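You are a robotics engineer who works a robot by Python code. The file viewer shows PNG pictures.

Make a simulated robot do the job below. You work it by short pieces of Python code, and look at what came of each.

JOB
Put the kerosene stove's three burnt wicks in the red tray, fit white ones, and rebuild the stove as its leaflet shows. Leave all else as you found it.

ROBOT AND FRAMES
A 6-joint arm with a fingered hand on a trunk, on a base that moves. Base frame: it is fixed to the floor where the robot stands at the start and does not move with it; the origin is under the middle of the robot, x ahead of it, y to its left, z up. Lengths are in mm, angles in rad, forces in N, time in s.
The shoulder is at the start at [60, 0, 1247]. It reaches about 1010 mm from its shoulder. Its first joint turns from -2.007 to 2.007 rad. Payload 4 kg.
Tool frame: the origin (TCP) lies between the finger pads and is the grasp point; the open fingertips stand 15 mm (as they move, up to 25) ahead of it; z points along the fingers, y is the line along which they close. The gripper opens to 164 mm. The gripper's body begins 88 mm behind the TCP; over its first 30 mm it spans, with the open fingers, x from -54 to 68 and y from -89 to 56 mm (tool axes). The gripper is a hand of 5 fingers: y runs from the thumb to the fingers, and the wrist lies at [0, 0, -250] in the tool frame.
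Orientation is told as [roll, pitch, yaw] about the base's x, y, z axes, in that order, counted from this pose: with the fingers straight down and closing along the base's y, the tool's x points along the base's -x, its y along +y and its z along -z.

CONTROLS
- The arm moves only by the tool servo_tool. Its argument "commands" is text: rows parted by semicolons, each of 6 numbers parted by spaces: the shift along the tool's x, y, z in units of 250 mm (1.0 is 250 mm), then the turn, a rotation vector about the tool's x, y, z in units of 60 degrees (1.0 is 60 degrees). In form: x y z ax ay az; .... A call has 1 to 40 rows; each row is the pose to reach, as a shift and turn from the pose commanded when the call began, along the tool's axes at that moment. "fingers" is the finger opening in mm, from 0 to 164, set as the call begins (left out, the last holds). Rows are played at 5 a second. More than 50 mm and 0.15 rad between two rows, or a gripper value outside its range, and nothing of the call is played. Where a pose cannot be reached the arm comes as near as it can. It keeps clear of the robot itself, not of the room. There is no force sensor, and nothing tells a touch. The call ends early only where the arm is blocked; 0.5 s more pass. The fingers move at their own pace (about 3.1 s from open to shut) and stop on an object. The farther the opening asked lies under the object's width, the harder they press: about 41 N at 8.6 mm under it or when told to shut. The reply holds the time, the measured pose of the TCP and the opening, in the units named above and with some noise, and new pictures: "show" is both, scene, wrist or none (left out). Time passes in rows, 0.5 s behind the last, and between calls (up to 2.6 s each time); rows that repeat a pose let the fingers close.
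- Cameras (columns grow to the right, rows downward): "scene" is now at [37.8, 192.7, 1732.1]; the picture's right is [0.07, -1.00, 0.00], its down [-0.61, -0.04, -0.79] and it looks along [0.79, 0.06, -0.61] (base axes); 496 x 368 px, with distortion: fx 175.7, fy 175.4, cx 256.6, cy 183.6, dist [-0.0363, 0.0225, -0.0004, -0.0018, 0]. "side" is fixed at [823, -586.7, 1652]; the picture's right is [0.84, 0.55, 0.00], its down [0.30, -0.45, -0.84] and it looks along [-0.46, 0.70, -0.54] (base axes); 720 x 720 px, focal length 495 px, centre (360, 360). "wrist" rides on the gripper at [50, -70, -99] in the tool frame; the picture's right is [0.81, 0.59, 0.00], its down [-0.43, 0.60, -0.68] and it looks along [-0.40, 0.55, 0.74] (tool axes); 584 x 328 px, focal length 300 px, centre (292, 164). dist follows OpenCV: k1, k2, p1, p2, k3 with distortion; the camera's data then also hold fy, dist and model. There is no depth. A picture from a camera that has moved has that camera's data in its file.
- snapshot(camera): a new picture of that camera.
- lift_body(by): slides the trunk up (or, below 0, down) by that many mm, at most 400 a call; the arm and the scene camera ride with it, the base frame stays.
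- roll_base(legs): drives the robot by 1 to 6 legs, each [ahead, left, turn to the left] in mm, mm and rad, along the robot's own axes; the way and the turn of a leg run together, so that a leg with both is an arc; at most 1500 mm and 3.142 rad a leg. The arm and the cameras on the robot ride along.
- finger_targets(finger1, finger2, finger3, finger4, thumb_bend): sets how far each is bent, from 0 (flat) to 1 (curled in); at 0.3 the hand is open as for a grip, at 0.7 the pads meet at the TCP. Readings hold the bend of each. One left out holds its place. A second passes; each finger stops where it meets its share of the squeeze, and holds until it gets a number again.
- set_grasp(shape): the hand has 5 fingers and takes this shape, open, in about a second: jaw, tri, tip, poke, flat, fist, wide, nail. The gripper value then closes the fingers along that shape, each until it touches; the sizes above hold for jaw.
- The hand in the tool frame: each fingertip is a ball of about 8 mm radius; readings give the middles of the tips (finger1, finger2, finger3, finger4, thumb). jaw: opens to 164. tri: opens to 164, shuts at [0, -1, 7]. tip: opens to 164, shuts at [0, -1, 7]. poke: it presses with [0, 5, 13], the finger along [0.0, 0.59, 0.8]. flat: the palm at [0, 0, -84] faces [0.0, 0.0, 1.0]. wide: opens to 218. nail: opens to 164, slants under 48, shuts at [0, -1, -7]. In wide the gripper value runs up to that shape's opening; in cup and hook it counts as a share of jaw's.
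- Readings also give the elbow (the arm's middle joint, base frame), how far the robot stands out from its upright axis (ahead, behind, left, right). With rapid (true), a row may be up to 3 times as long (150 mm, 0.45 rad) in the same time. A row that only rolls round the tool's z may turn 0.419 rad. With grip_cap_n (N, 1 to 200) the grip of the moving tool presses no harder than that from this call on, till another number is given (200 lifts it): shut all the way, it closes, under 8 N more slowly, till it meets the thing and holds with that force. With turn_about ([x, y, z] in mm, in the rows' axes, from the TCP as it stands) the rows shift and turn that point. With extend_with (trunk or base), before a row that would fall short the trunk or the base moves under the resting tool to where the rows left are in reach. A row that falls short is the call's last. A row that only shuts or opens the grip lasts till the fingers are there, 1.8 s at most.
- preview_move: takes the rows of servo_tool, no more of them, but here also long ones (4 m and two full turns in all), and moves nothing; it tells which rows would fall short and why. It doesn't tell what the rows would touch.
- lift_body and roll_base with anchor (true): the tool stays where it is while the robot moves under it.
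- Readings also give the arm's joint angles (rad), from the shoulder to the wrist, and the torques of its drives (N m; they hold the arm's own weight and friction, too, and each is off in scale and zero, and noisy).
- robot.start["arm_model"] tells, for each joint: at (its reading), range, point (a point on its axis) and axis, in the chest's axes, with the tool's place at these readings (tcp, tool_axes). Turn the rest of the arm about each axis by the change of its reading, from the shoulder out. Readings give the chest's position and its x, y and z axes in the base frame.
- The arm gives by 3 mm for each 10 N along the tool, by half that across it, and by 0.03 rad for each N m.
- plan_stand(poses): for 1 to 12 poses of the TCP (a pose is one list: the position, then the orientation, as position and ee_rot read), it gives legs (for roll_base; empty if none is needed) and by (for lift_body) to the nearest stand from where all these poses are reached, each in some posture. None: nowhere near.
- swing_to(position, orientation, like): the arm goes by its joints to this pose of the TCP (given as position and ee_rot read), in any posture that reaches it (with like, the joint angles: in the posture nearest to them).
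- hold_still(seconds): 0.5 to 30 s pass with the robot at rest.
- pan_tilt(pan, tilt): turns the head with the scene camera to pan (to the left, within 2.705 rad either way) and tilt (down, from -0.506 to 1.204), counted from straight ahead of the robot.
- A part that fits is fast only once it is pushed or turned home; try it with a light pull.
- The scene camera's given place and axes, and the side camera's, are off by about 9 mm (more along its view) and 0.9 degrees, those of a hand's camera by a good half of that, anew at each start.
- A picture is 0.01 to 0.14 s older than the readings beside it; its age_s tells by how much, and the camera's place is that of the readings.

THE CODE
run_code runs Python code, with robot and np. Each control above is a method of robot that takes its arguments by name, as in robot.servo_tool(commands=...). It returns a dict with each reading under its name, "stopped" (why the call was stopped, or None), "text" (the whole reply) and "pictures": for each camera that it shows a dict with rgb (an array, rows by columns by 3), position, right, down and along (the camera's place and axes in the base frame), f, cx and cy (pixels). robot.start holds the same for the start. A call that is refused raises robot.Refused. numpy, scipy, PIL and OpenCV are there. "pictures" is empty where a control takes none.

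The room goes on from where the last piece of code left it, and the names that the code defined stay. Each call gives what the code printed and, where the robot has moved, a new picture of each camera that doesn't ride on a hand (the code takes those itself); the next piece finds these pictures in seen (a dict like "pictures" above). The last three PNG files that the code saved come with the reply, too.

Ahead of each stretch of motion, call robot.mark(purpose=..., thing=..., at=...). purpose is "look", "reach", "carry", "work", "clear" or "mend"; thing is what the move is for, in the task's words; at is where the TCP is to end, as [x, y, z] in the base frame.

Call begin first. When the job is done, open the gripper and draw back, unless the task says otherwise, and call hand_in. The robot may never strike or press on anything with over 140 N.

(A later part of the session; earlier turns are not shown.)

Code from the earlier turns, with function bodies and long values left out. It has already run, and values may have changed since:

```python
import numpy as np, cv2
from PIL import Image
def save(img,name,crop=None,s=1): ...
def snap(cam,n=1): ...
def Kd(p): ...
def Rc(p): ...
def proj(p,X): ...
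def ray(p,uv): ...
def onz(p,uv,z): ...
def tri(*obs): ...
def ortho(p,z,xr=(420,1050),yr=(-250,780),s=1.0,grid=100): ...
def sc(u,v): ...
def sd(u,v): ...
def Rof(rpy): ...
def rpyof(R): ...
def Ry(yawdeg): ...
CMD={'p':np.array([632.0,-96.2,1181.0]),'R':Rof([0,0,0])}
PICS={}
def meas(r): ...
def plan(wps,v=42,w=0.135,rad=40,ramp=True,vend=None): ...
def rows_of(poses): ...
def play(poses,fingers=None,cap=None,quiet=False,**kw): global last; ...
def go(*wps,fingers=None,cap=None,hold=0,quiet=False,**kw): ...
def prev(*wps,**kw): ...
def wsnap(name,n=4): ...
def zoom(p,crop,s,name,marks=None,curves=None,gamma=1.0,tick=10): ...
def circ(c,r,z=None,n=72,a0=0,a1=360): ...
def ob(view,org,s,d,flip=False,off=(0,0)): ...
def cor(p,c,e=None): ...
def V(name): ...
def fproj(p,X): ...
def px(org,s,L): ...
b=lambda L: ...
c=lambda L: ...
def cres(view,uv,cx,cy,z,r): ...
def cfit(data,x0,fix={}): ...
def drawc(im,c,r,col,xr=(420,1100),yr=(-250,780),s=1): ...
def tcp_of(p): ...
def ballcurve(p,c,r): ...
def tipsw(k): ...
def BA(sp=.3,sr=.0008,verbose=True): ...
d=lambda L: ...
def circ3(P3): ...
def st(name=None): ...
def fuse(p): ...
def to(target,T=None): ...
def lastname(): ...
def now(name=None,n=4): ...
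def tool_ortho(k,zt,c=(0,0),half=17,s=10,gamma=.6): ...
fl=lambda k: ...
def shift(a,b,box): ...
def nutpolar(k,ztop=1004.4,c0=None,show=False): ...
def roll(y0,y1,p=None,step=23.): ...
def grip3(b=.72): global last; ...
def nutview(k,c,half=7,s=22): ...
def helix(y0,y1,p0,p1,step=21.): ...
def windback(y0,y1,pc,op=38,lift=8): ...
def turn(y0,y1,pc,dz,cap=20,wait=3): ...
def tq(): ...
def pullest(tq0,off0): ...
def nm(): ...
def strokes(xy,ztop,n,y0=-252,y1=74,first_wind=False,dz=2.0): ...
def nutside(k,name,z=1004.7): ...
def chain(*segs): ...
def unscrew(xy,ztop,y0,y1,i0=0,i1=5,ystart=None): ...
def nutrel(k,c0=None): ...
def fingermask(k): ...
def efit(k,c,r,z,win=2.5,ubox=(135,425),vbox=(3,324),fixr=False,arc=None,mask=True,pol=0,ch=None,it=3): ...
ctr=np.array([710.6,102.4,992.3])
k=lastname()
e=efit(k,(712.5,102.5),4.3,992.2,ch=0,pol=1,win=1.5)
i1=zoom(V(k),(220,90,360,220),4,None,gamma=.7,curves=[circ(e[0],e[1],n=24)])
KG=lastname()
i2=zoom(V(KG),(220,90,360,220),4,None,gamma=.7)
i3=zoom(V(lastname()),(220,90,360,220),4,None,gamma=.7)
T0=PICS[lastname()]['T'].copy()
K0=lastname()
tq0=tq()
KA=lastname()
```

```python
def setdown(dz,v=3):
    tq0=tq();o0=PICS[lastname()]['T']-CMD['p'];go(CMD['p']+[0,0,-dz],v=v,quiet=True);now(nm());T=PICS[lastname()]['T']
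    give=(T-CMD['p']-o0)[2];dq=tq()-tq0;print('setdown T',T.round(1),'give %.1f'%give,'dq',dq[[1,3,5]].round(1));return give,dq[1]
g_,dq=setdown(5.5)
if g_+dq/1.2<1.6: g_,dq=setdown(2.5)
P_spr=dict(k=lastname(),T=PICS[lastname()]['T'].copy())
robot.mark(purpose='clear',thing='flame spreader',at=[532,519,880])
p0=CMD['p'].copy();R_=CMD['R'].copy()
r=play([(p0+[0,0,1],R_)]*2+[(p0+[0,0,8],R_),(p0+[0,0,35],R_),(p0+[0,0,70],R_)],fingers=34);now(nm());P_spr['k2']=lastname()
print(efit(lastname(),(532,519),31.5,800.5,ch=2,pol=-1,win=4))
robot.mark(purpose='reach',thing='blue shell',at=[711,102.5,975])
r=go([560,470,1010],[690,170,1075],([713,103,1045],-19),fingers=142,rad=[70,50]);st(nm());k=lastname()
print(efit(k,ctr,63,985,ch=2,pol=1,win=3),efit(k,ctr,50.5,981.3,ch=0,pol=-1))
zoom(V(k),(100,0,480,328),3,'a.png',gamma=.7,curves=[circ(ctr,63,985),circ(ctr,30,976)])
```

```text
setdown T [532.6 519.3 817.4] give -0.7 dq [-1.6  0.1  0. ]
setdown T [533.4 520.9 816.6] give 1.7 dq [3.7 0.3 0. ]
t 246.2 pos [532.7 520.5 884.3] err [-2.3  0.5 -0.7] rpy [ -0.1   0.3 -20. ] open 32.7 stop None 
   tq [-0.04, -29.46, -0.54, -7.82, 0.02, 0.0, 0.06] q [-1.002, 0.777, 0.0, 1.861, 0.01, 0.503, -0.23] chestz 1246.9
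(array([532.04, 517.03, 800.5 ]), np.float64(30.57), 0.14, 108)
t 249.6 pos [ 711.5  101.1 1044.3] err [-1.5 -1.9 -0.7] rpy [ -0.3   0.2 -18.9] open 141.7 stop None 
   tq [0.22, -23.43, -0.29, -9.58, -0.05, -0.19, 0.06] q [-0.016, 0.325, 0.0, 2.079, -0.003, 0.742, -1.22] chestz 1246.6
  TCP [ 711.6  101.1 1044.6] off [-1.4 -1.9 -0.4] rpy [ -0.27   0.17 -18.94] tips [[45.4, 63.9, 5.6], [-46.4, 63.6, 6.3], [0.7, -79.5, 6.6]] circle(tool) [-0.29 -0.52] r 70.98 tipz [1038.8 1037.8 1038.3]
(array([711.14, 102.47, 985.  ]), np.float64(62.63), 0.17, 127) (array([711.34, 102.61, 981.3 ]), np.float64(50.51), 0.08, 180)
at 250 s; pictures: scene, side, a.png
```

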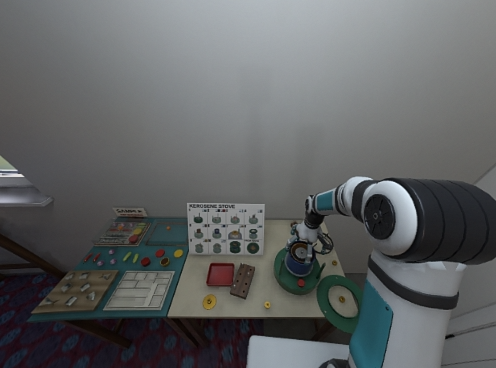

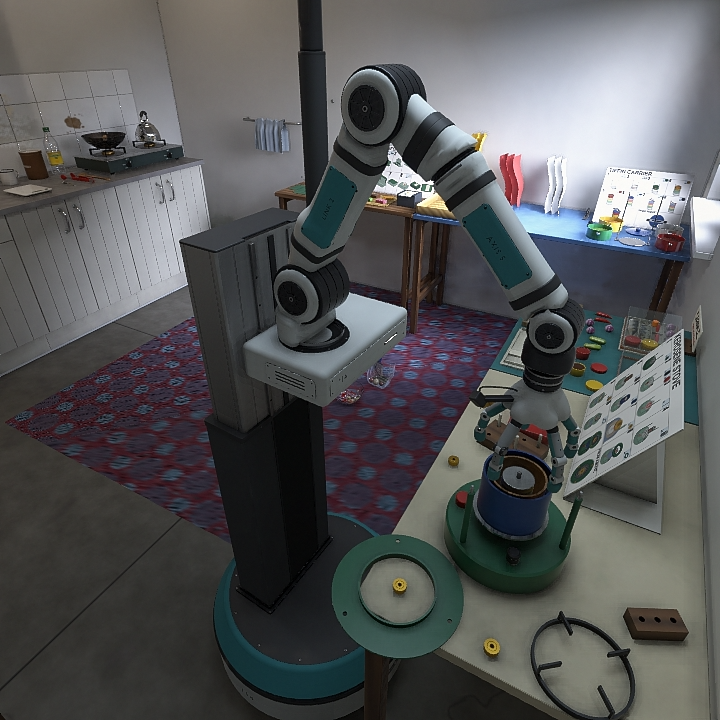

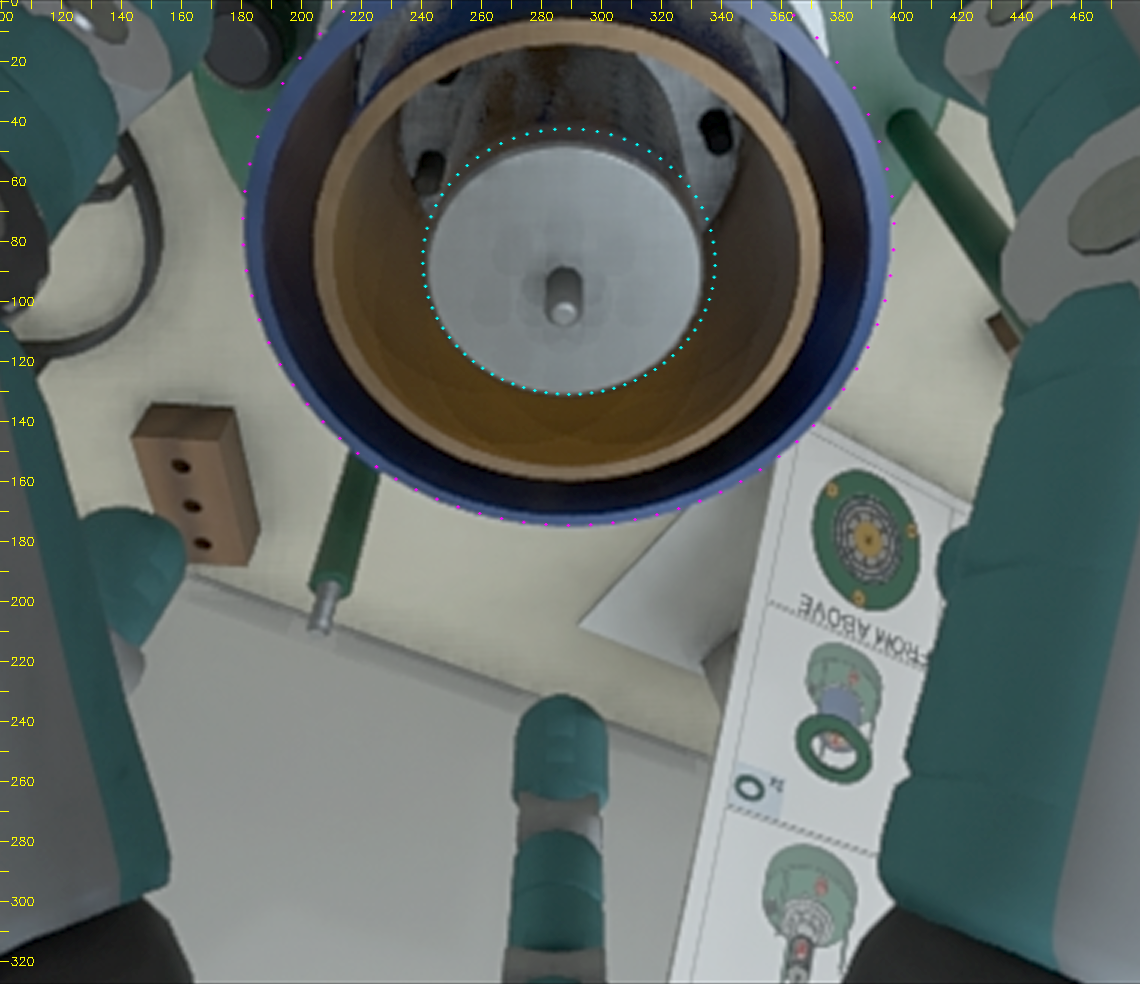

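```python
ZT=797.3;ctr=np.array([711.1,102.5,992.3])
r=go(to([711.1,102.5,977.5]),v=25);st(nm());k=lastname();e=efit(k,ctr,50.5,981.3,ch=0,pol=-1);print(e,efit(k,ctr,62.6,985,ch=2,pol=1,win=2))
r=go(to([e[0][0],e[0][1],978]),fingers=105,cap=20,hold=4);st(nm());KG=lastname();G_shell=dict(k=KG,T=PICS[KG]['T'].copy())
robot.mark(purpose='carry',thing='blue shell',at=[533,634,880])
tq0=tq();r=go(CMD['p']+[0,0,8],v=4);st(nm());print(tq()-tq0)
Image.fromarray(np.hstack([zoom(V(k),(110,0,460,300),2,None,gamma=.6) for k in(KG,lastname())])).save('b.png')
PICS['Sx']=snap('side',6);zoom(V('Sx'),(435,400,640,610),4,'c.png',gamma=.6)
```

```text
t 250.8 pos [710.3 101.3 977.1] err [-2.23  -3.08  -0.842] rpy [ -0.3   0.2 -18.9] open 141.7 stop None 
   tq [0.06, -25.17, -0.29, -7.91, 0.08, -0.16, 0.04] q [-0.021, 0.468, 0.0, 2.091, -0.005, 0.586, -1.215] chestz 1246.6
  TCP [710.2 101.9 977.5] off [-2.4 -2.5 -0.4] rpy [ -0.3    0.17 -18.98] tips [[45.4, 63.9, 5.6], [-46.4, 63.6, 6.3], [0.7, -79.5, 6.6]] circle(tool) [-0.29 -0.52] r 70.98 tipz [971.7 970.7 971.3]
(array([711.41, 102.07, 981.3 ]), np.float64(50.74), 0.08, 171) (array([711.47, 102.14, 985.  ]), np.float64(63.2), 0.15, 106)
t 252.1 pos [713.5 102.2 976.8] err [-0.263 -2.326 -1.627] rpy [ -0.3   0.1 -18.9] open 118.3 stop None 
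   tq [0.27, -24.43, -0.3, -8.46, 0.16, 0.04, 0.03] q [-0.021, 0.471, 0.0, 2.084, -0.007, 0.588, -1.213] chestz 1246.6
  TCP [712.4 102.5 977.2] off [-1.3 -2.  -1.2] rpy [ -0.33   0.09 -18.95] tips [[38.8, 53.2, 7.5], [-39.5, 52.5, 6.6], [0.0, -67.8, 6.4]] circle(tool) [ 0.13 -1.12] r 58.68 tipz [969.5 970.2 971.2]
t 253.3 pos [712.  105.5 986.1] err [-1.763  0.974 -0.327] rpy [ -0.3   0.2 -18.9] open 118.1 stop None 
   tq [-0.02, -25.9, -0.23, -8.98, -0.03, -0.2, 0.06] q [-0.023, 0.45, 0.0, 2.086, -0.005, 0.609, -1.211] chestz 1246.6
  TCP [711.9 104.9 986. ] off [-1.9  0.4 -0.4] rpy [ -0.29   0.2  -18.99] tips [[38.8, 53.2, 7.5], [-39.5, 52.5, 6.6], [0.0, -67.8, 6.4]] circle(tool) [ 0.13 -1.12] r 58.68 tipz [978.4 979.  980. ]
[-0.29 -1.47  0.07 -0.52 -0.19 -0.24  0.03]
at 253 s; pictures: scene, side, b.png, c.png
```

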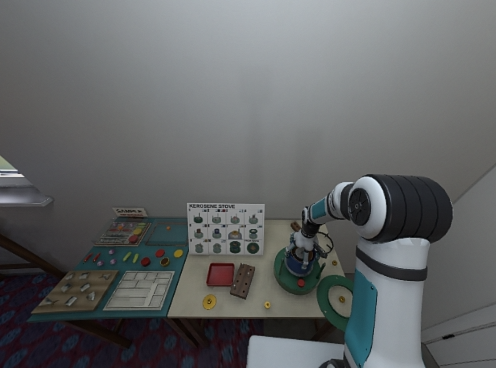

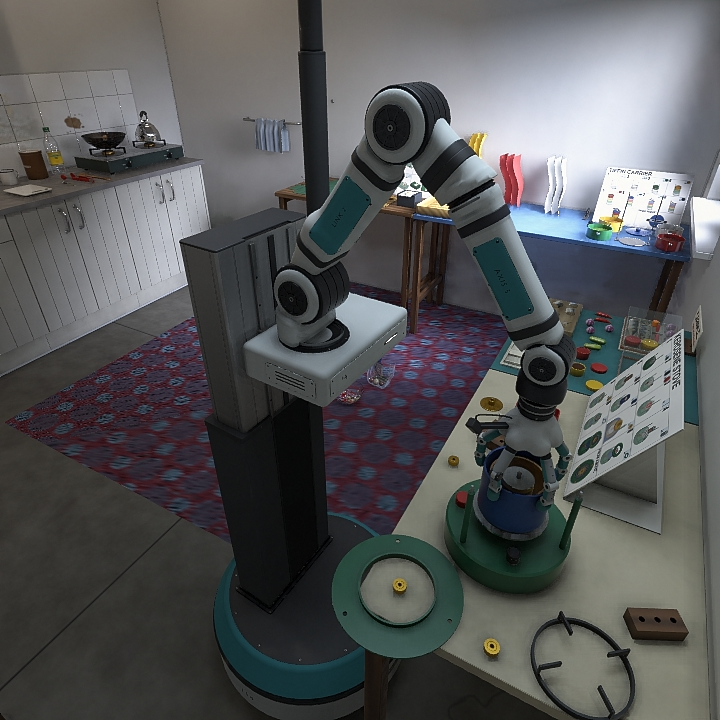

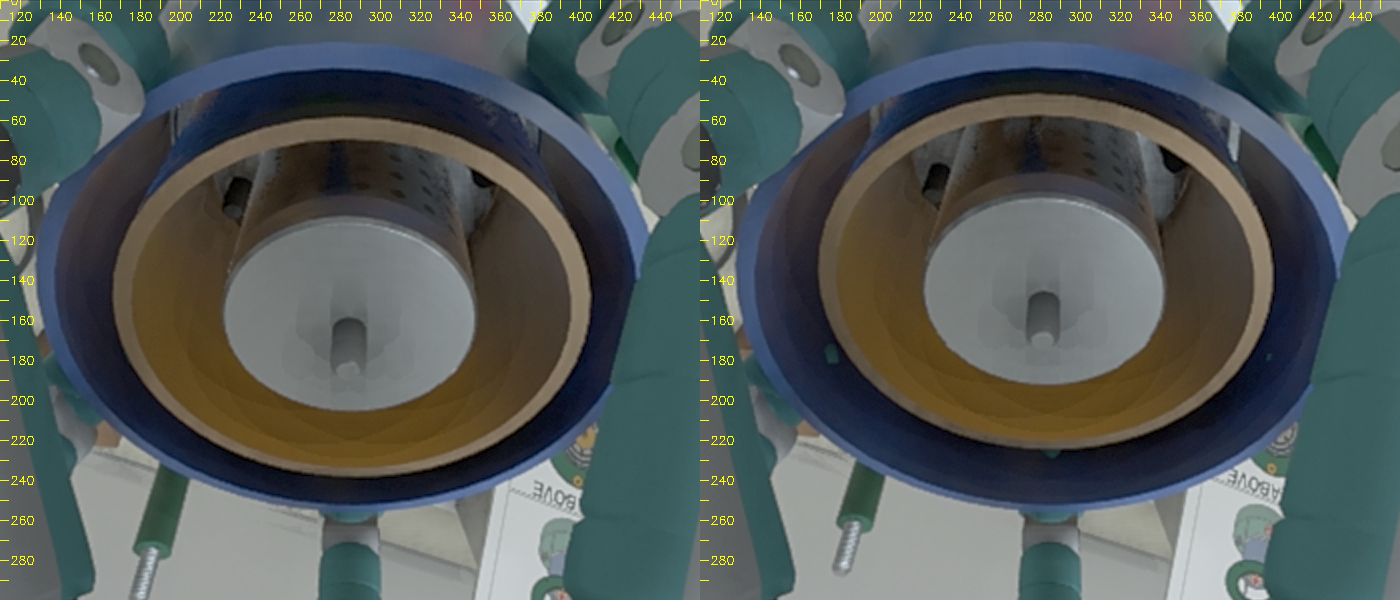

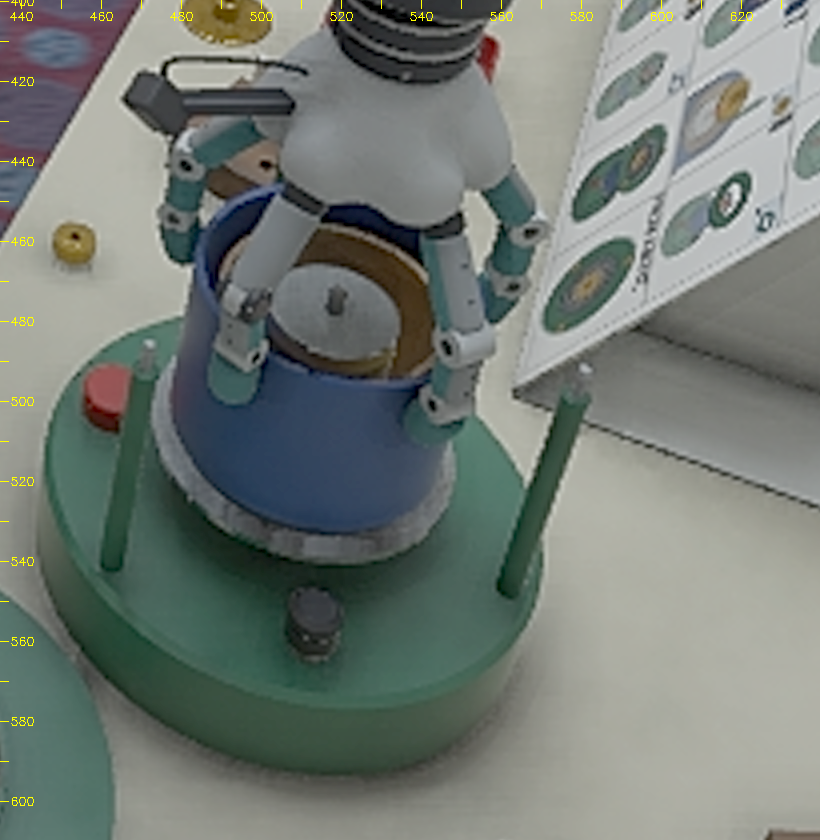

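```python
def zfor(view,c,r,vmax):
    zs=np.arange(800,1100,.2);v=[fproj(V(view),circ(c,r,z,n=180))[:,1].max() for z in zs];return zs[np.argmin(abs(np.array(v)-vmax))]
T=PICS[lastname()]['T'];zb=zfor('Sx',(711.5,104.3),62.6,532.4);print('shell bottom',zb,'rel TCP',zb-T[2],'top check',zfor('Sx',(711.5,104.3),62.6,495.5),'burner rim',zfor('Sx',(711,102.5),68,540.5))
hb=T[2]-zb;G_shell['hb']=hb;zup=1001+14+hb
p0=CMD['p'].copy()
r=go([p0[0]-.5,p0[1]-1.5,zup+22],[620,380,zup+15],[536,634,960],[536,634,ZT+hb+5],rad=[22,120,50],v=[28,42,42,30]);st(nm())
PICS['Sx']=snap('side',6);zoom(V('Sx'),(460,340,600,460),6,'c.png',gamma=.7)
zoom(V(lastname()),(100,0,480,328),2.5,'a.png',gamma=.7)
```

```text
shell bottom 899.6000000000226 rel TCP -86.40454798578821 top check 995.8000000000445 burner rim 885.6000000000195
t 258.3 pos [534.9 633.9 888.6] err [-1.1   -0.1   -0.105] rpy [ -0.3   0.2 -18.9] open 118.0 stop None 
   tq [-0.04, -36.7, -0.32, -10.03, 0.09, -0.17, 0.11] q [-1.101, 0.949, 0.0, 1.478, 0.005, 0.717, -0.141] chestz 1246.3
  TCP [534.1 634.5 888.4] off [-1.9  0.5 -0.4] rpy [ -0.34   0.14 -18.95] tips [[40.2, 53.0, 7.1], [-38.6, 51.8, 7.7], [0.0, -68.9, 6.9]] circle(tool) [ 1.63 -1.86] r 59.06 tipz [881.  880.3 881.9]
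at 258 s; pictures: scene, side, c.png, a.png
```

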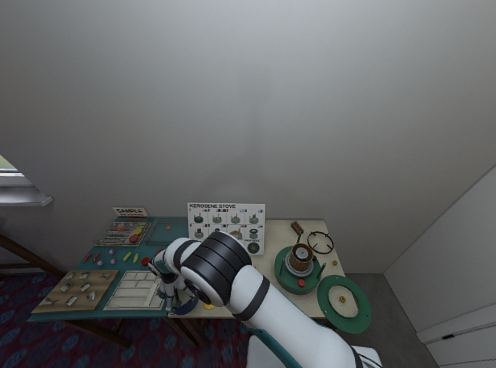

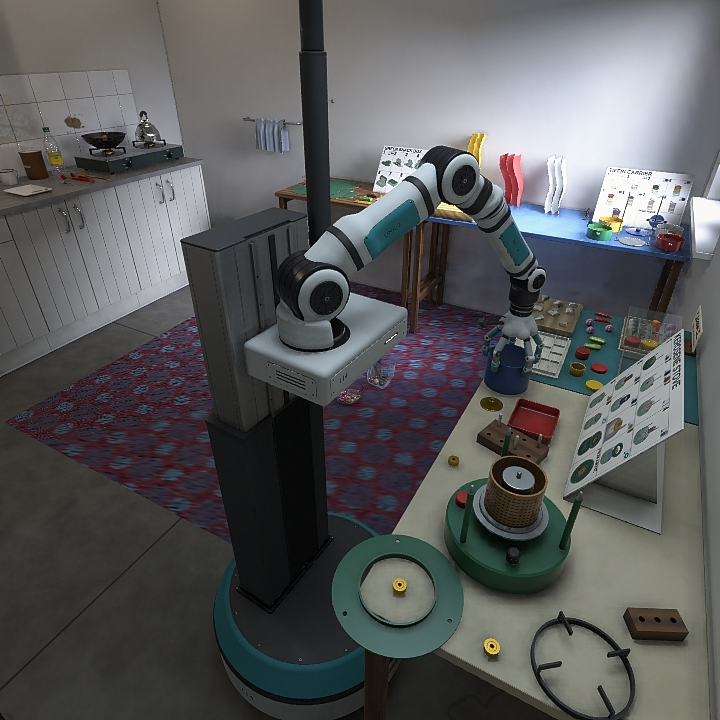

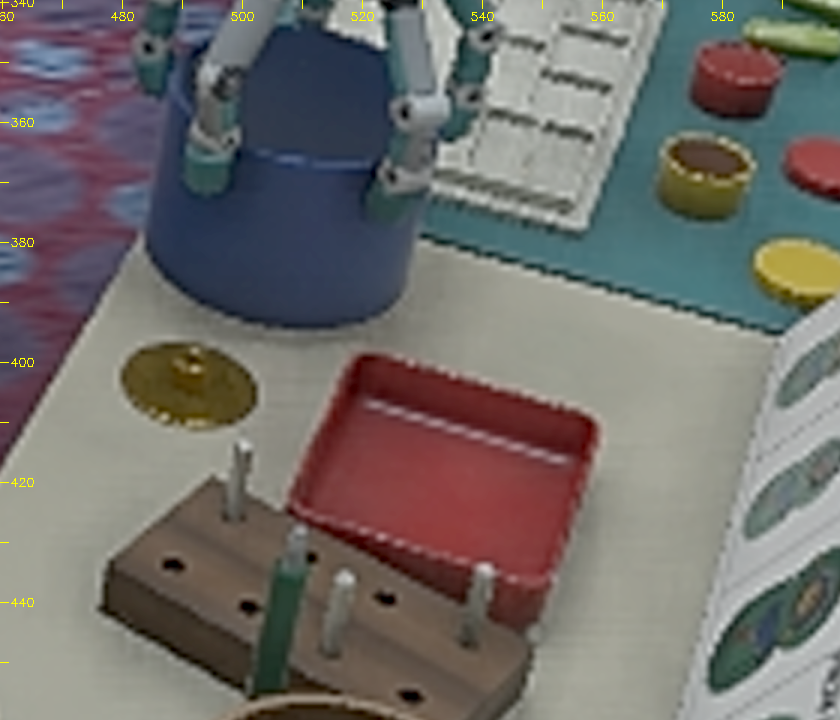

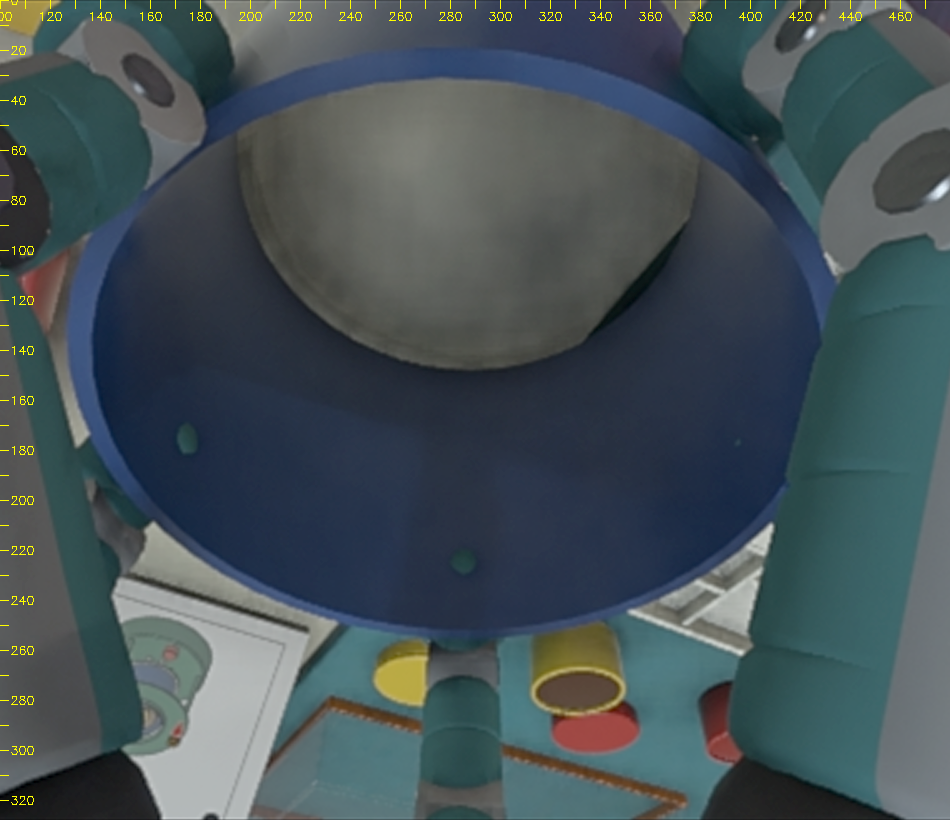

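```python
print(onz(V(lastname()),(355,117),ZT),zfor('Sx',(534.1,634.5),62.6,393.8))
r=go(CMD['p']+[0,-7,-1],v=8,quiet=True);now(nm())
g_,dq=setdown(5)
if g_+dq/1.2<1.6: g_,dq=setdown(2.5)
P_shell=dict(k=lastname(),T=PICS[lastname()]['T'].copy())
robot.mark(purpose='clear',thing='blue shell',at=[534,627,930])
p0=CMD['p'].copy();R_=CMD['R'].copy()
r=play([(p0+[0,0,1],R_)]*3+[(p0+[0,0,12],R_),(p0+[0,0,45],R_)],fingers=142);now(nm());P_shell['k2']=lastname()
print(efit(lastname(),(534,627),62.6,P_shell['T'][2]+7.5,ch=2,pol=1,win=3))
robot.mark(purpose='reach',thing='brown sleeve',at=[711,102.5,975])
r=go([555,580,1020],[690,170,1075],([713,103,1040],-19),fingers=120,rad=[70,50]);st(nm());k=lastname()
print(efit(k,ctr,50.5,981.3,ch=0,pol=-1))
zoom(V(k),(100,0,480,328),3,'a.png',gamma=.7)
PICS['Sx']=snap('side',6);zoom(V('Sx'),(435,400,640,610),4,'c.png',gamma=.6)
```

```text
[531.976 694.788 797.3  ] 805.4000000000012
setdown T [534.  627.3 882.4] give -0.8 dq [ 0.1 -0.  -0.1]
setdown T [533.3 626.4 881.2] give 1.2 dq [ 3.3  0.8 -0.1]
t 262.9 pos [533.5 626.8 925.1] err [-2.5   -0.2   -0.105] rpy [ -0.2   0.2 -18.9] open 143.6 stop None 
   tq [0.07, -34.04, -0.42, -10.43, 0.05, -0.03, 0.06] q [-1.094, 0.862, 0.0, 1.531, 0.003, 0.75, -0.147] chestz 1246.4
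(array([531.19, 626.34, 888.65]), np.float64(62.66), 0.12, 124)
t 266.7 pos [ 710.7  102.1 1040.1] err [-2.3 -0.9  0.1] rpy [ -0.3   0.2 -18.9] open 118.0 stop None 
   tq [-0.26, -23.37, -0.66, -9.66, 0.01, -0.21, 0.04] q [-0.019, 0.333, 0.0, 2.08, -0.003, 0.731, -1.218] chestz 1246.9
  TCP [ 711.3  102.4 1040.9] off [-1.7 -0.6  0.9] rpy [ -0.3    0.19 -18.92] tips [[39.9, 54.9, 6.2], [-39.7, 55.5, 6.9], [-0.4, -68.3, 6.9]] circle(tool) [-0.32 -0.14] r 60.16 tipz [1034.5 1033.5 1034.3]
(array([711.05, 102.79, 981.3 ]), np.float64(50.47), 0.09, 65)
at 267 s; pictures: scene, side, a.png, c.png
```

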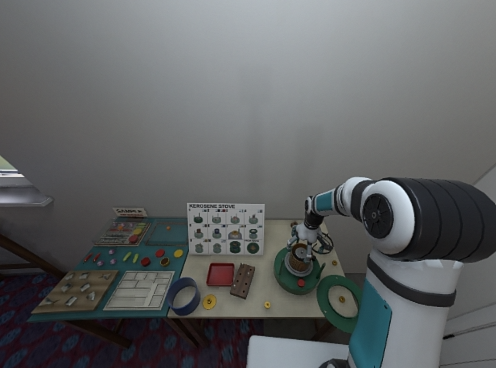

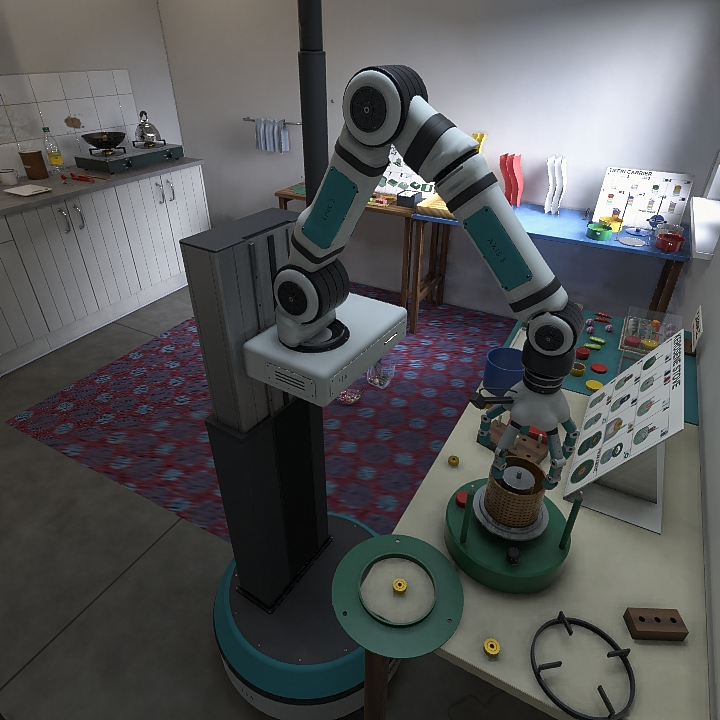

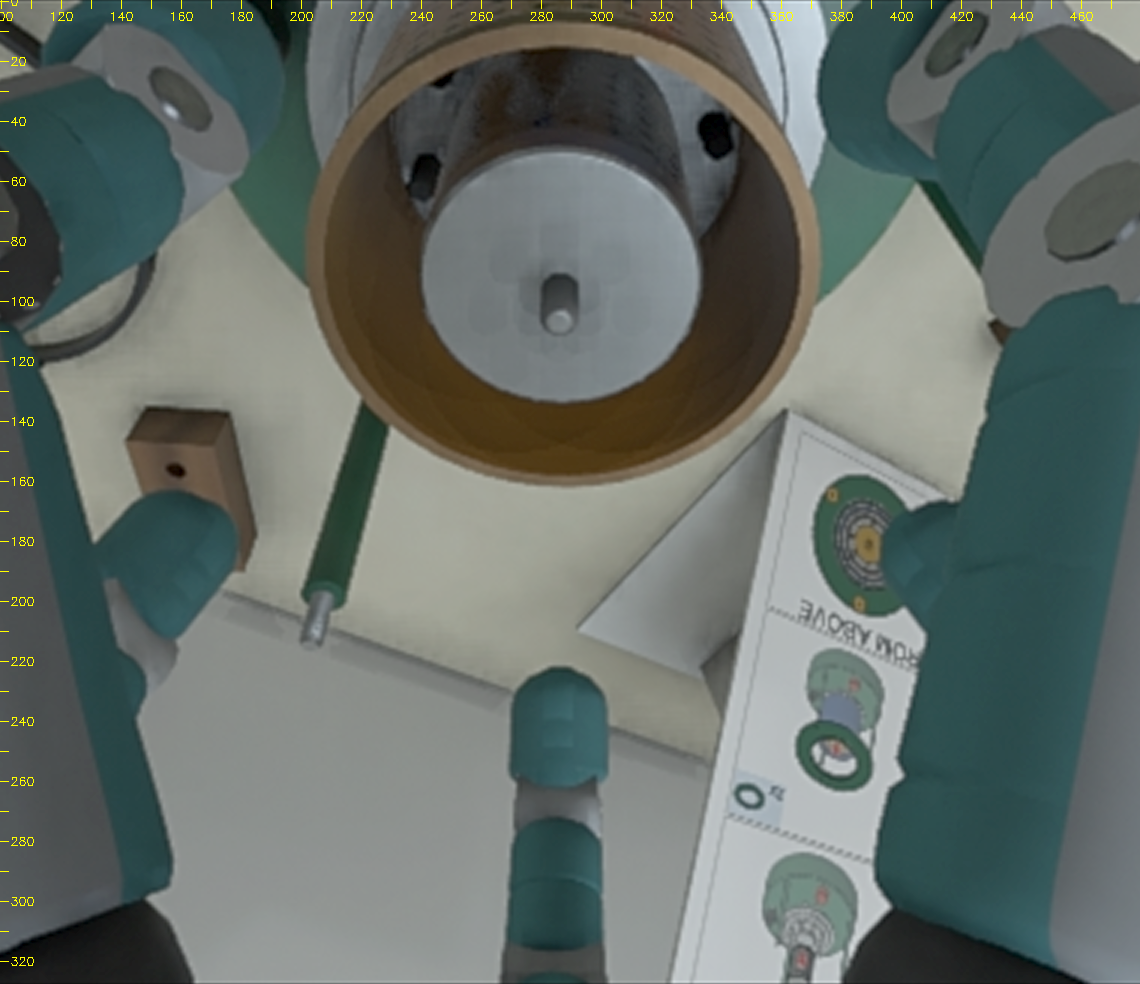

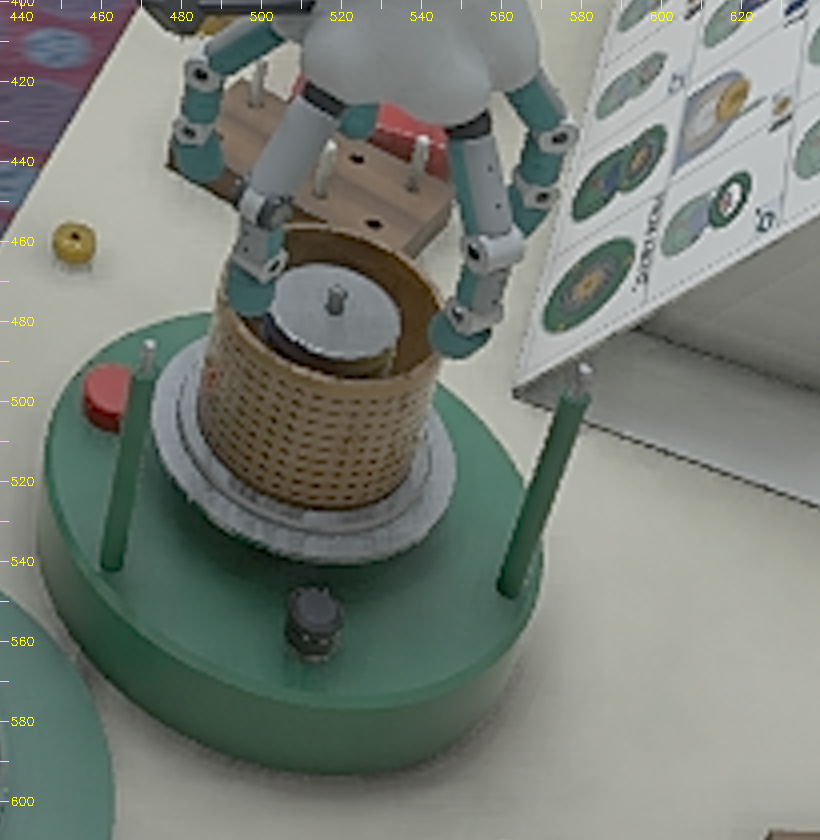

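```python
r=go(to([711.1,102.6,974.5]),v=25);st(nm());k=lastname();e=efit(k,ctr,46.5,981.3,ch=0,pol=1,win=2);print(e,efit(k,ctr,28,976,ch=0,pol=-1))
r=go(to([e[0][0],e[0][1],974.5]),fingers=82,cap=20,hold=4);st(nm());KG=lastname();G_brown=dict(k=KG,T=PICS[KG]['T'].copy())
robot.mark(purpose='carry',thing='brown sleeve',at=[912,180,875])
tq0=tq();r=go(CMD['p']+[0,0,9],v=4);st(nm());print(tq()-tq0)
Image.fromarray(np.hstack([zoom(V(k),(110,0,460,300),2,None,gamma=.6) for k in(KG,lastname())])).save('b.png')
PICS['Sx']=snap('side',6);zoom(V('Sx'),(455,440,600,570),6,'c.png',gamma=.6)
```

```text
t 267.9 pos [709.7 103.6 973.6] err [-3.137  0.36  -0.038] rpy [ -0.3   0.2 -18.9] open 118.0 stop None 
   tq [0.73, -23.99, -0.53, -8.49, 0.03, -0.19, 0.06] q [-0.021, 0.475, 0.0, 2.091, -0.005, 0.579, -1.213] chestz 1246.9
  TCP [709.1 103.9 973.2] off [-3.7  0.7 -0.5] rpy [ -0.29   0.2  -18.96] tips [[39.9, 54.9, 6.2], [-39.7, 55.5, 6.9], [-0.4, -68.3, 6.9]] circle(tool) [-0.32 -0.14] r 60.16 tipz [966.8 965.8 966.6]
(array([711.25, 102.64, 981.3 ]), np.float64(47.82), 0.19, 76) (array([710.72, 103.17, 976.  ]), np.float64(27.86), 0.13, 171)
t 269.3 pos [711.5 102.4 974.9] err [-3.454  0.451 -0.075] rpy [ -0.2   0.2 -18.9] open 94.4 stop None 
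   tq [0.75, -25.67, -0.41, -8.69, -0.15, -0.14, 0.01] q [-0.017, 0.476, 0.0, 2.084, -0.002, 0.585, -1.22] chestz 1246.9
  TCP [711.5 102.4 975. ] off [-3.5  0.4  0.1] rpy [ -0.17   0.2  -18.98] tips [[32.2, 42.9, 5.4], [-31.6, 42.7, 6.3], [0.2, -55.2, 6.4]] circle(tool) [ 0.44 -1.01] r 46.19 tipz [969.6 968.5 968.8]
t 270.3 pos [713.7 101.  982.7] err [-1.254 -0.949 -1.275] rpy [ -0.3   0.2 -18.9] open 94.4 stop None 
   tq [-0.27, -24.26, -0.45, -9.6, -0.07, -0.02, 0.07] q [-0.017, 0.459, 0.0, 2.08, -0.005, 0.604, -1.216] chestz 1246.9
  TCP [713.1 101.8 983.3] off [-1.9 -0.2 -0.7] rpy [ -0.21   0.14 -18.94] tips [[32.2, 42.9, 5.4], [-31.6, 42.7, 6.3], [0.2, -55.2, 6.4]] circle(tool) [ 0.44 -1.01] r 46.19 tipz [977.8 976.8 977.1]
[-1.02  1.41 -0.04 -0.91  0.08  0.12  0.06]
at 270 s; pictures: scene, side, b.png, c.png
```

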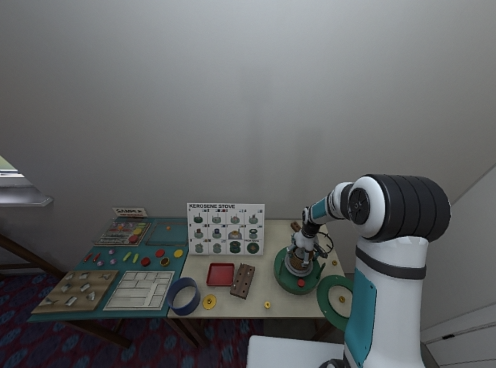

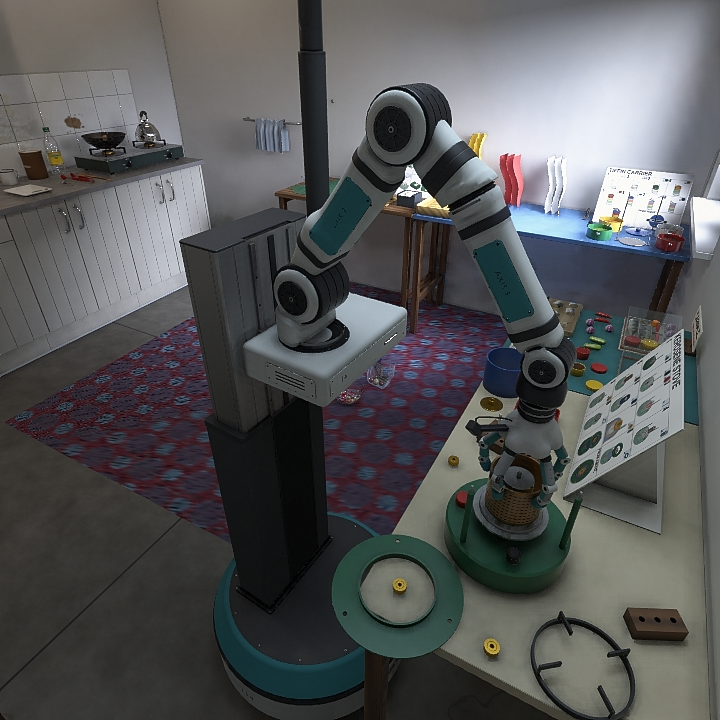

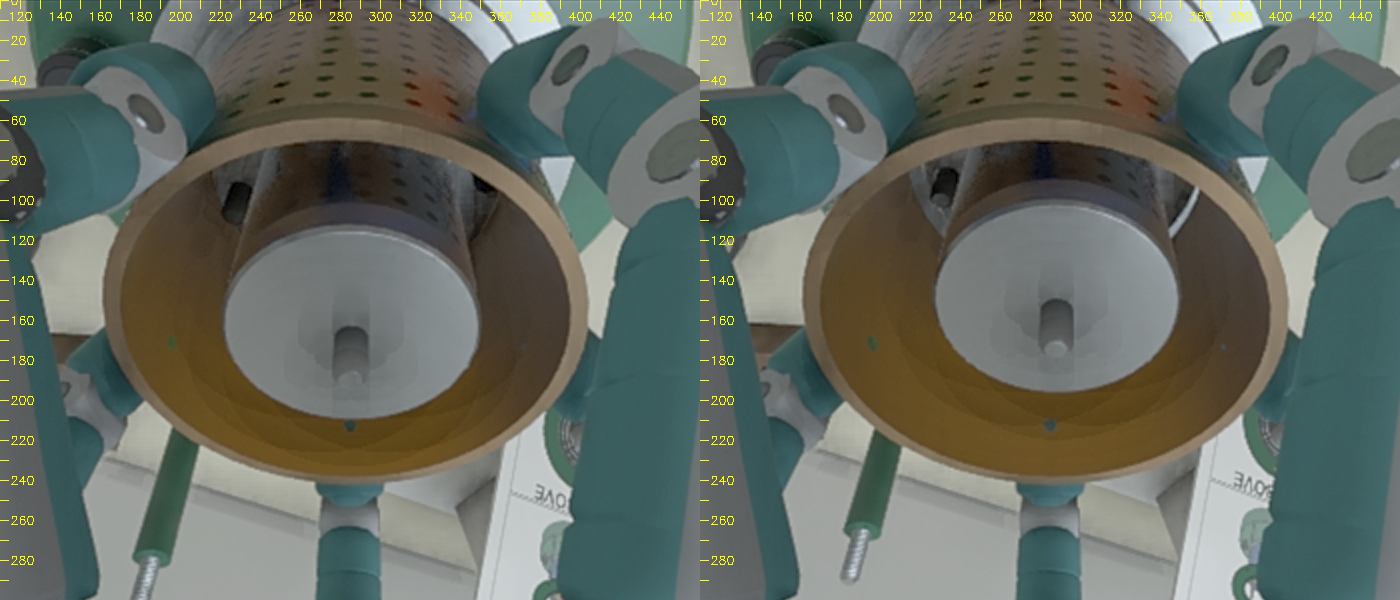

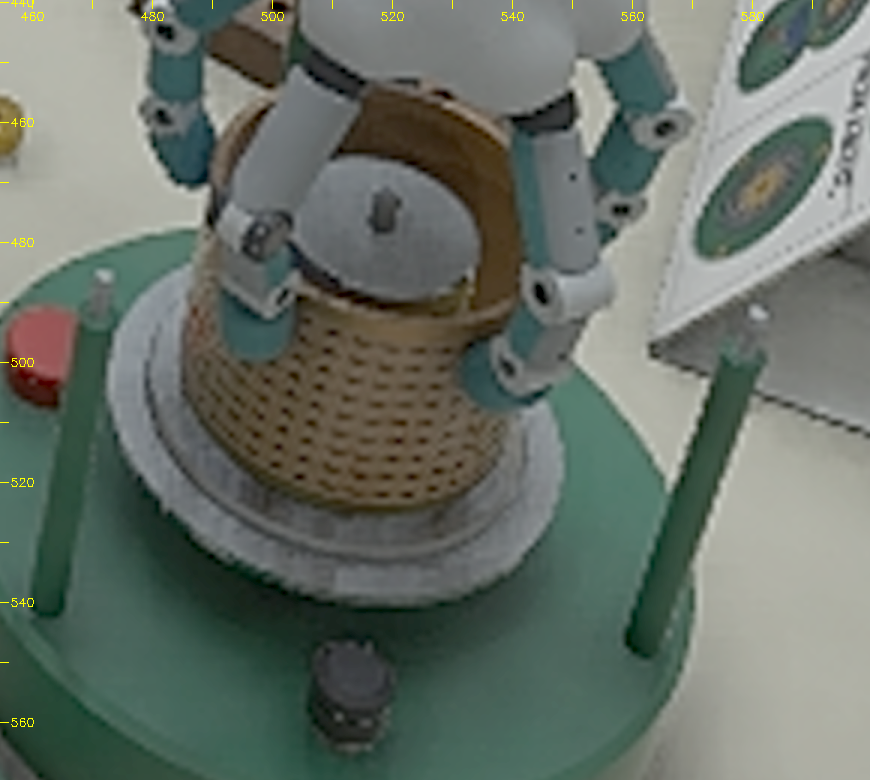

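```python
T=PICS[lastname()]['T'];zb=zfor('Sx',T[:2],50.5,524.6);hb=T[2]-zb;print(zb,hb);G_brown['hb']=hb;zup=1001+14+hb
p0=CMD['p'].copy()
r=go(([p0[0]-1.5,p0[1]+.5,zup+22],-19),([914,181,zup+18],-54),([914,181,ZT+hb+3],-54),rad=[22,40],v=[28,40,36]);st(nm())
g_,dq=setdown(4)
if g_+dq/1.2<1.6: g_,dq=setdown(2.5)
P_brown=dict(k=lastname(),T=PICS[lastname()]['T'].copy())
PICS['Sx']=snap('side',8);zoom(V('Sx'),(455,440,600,570),7,'c.png',gamma=.6)
zoom(V(lastname()),(100,0,480,328),2.5,'a.png',gamma=.7)
```

```text
909.4000000000249 73.9039905753391
t 274.5 pos [912.2 180.4 873.2] err [-1.8   -0.6   -1.004] rpy [ -0.2   0.1 -54. ] open 94.4 stop None 
   tq [0.04, -39.43, -0.36, -11.04, 0.08, -0.19, 0.07] q [-0.133, 1.103, 0.0, 1.215, 0.002, 0.824, -0.494] chestz 1247.3
  TCP [912.2 181.  872.9] off [-1.8 -0.  -1.3] rpy [ -0.16   0.12 -54.06] tips [[32.2, 42.9, 5.4], [-32.2, 42.3, 6.1], [0.2, -55.2, 6.4]] circle(tool) [ 0.41 -1.  ] r 46.2 tipz [867.5 866.7 866.7]
setdown T [912.8 181.4 871.9] give 2.9 dq [ 4.2  0.6 -0. ]
at 275 s; pictures: scene, side, c.png, a.png
```

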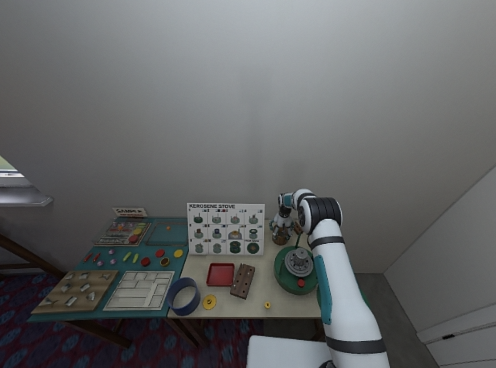

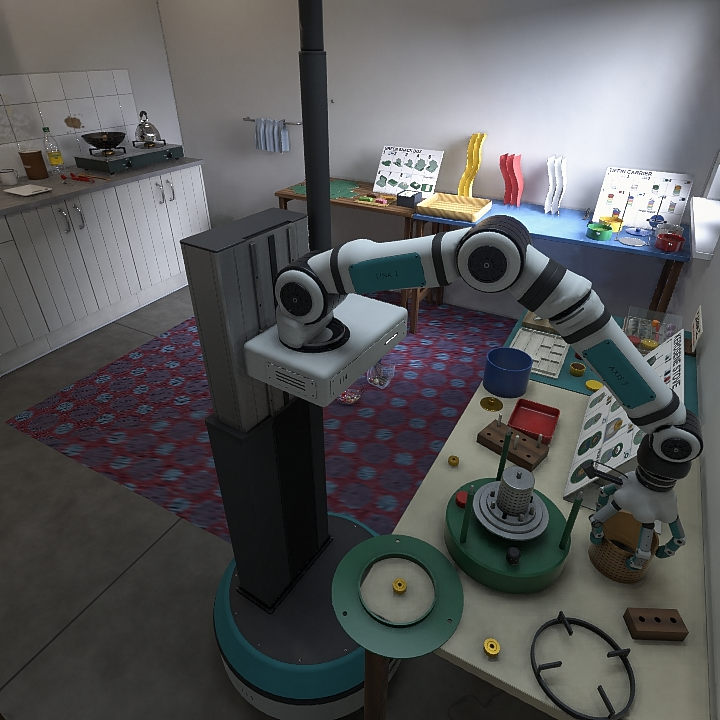

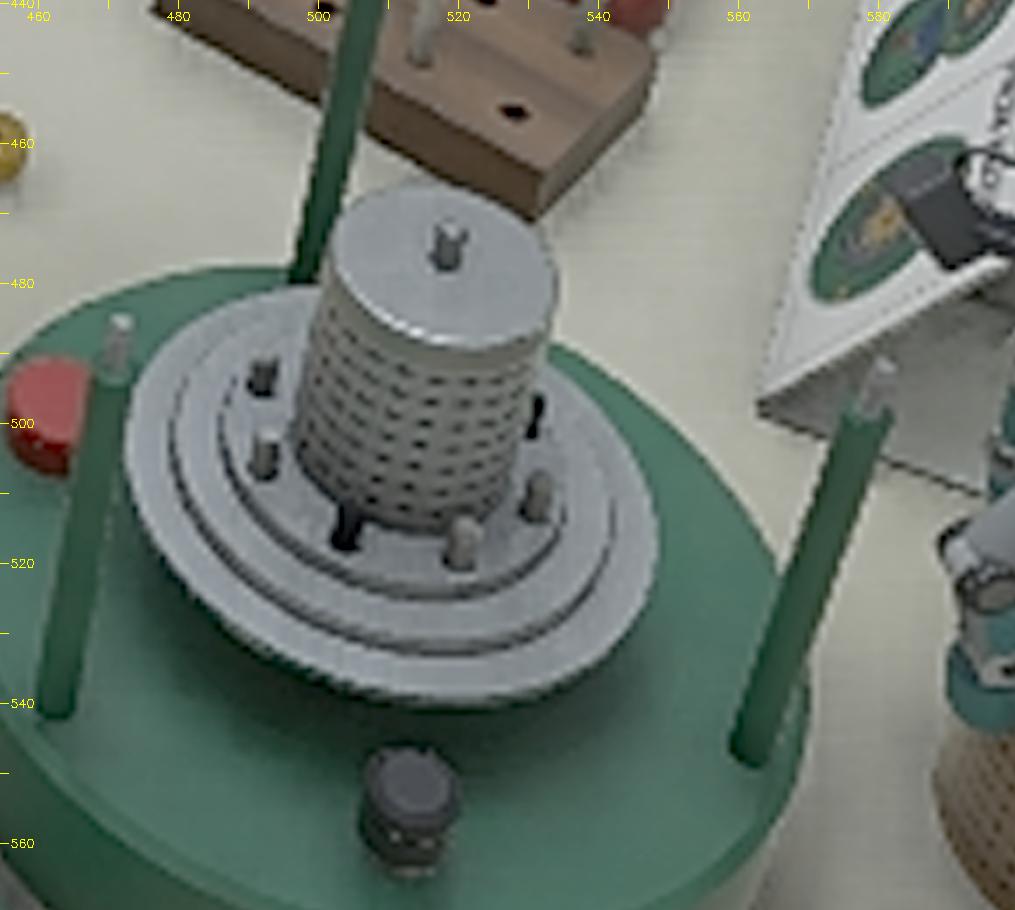

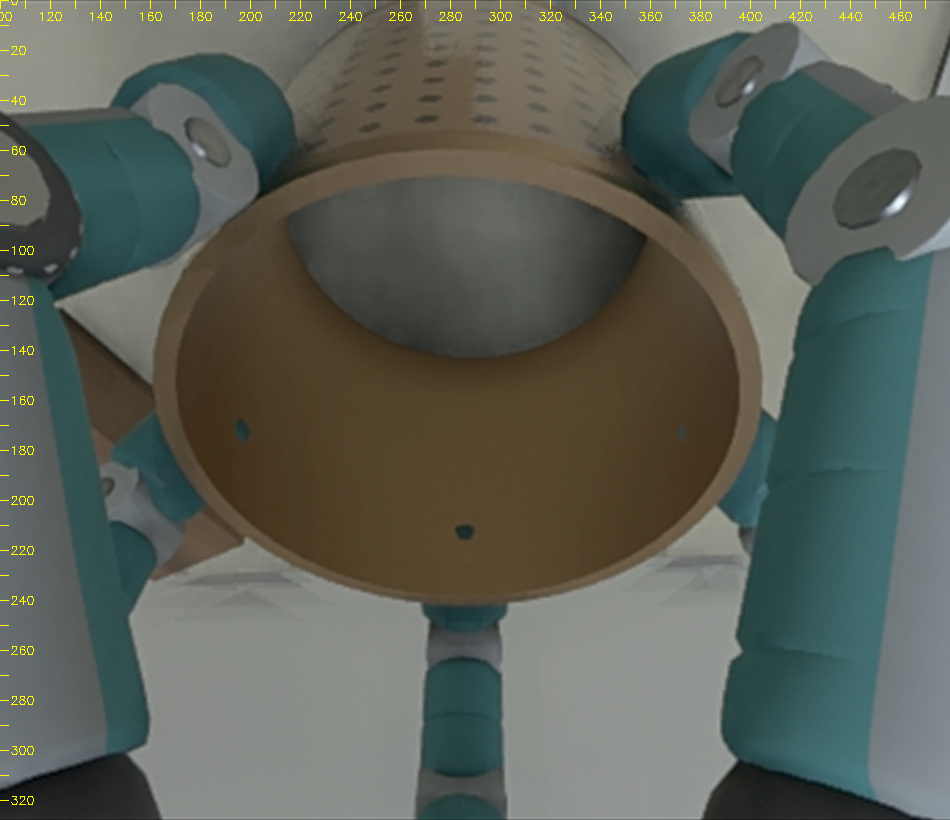

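```python
robot.mark(purpose='clear',thing='brown sleeve',at=[912,181,920])
p0=CMD['p'].copy();R_=CMD['R'].copy()
r=play([(p0+[0,0,2.5],R_)]*3+[(p0+[0,0,14],R_),(p0+[0,0,48],R_)],fingers=116);now(nm());P_brown['k2']=lastname()
print(efit(lastname(),(912,181),50.5,P_brown['T'][2]+6.5,ch=2,pol=-1,win=3))
robot.mark(purpose='reach',thing='inner sleeve',at=[711,102.5,968])
r=go(([912,180,1060],-50),([713,103,1045],-19),fingers=74,rad=45);st(nm());k=lastname()
print(efit(k,ctr,28,976,ch=0,pol=-1))
zoom(V(k),(180,0,400,160),5.5,'a.png',gamma=.7)
```

```text
t 276.8 pos [912.7 180.7 918.4] err [-1.3   -0.3    0.196] rpy [ -0.1   0.1 -54. ] open 114.6 stop None 
   tq [0.29, -38.06, -0.71, -11.15, 0.14, 0.0, 0.04] q [-0.133, 1.016, 0.0, 1.25, 0.002, 0.876, -0.494] chestz 1247.2
(array([909.87, 180.36, 878.39]), np.float64(50.41), 0.17, 144)
t 279.3 pos [ 709.8  102.6 1043.4] err [-3.2 -0.4 -1.6] rpy [  0.1   0.2 -18.8] open 74.4 stop None 
   tq [0.05, -22.0, -0.58, -10.34, -0.06, -0.05, 0.04] q [-0.019, 0.325, 0.0, 2.084, 0.002, 0.737, -1.225] chestz 1246.4
  TCP [ 710.2  103.1 1043.1] off [-2.8  0.1 -1.9] rpy [  0.03   0.21 -18.84] tips [[25.9, 35.5, 6.7], [-27.3, 35.6, 6.2], [0.7, -44.2, 6.5]] circle(tool) [-0.77  0.1 ] r 36.32 tipz [1036.6 1036.9 1036.6]
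(array([712.47, 102.45, 976.  ]), np.float64(28.14), 0.19, 83)
at 279 s; pictures: scene, side, a.png
```

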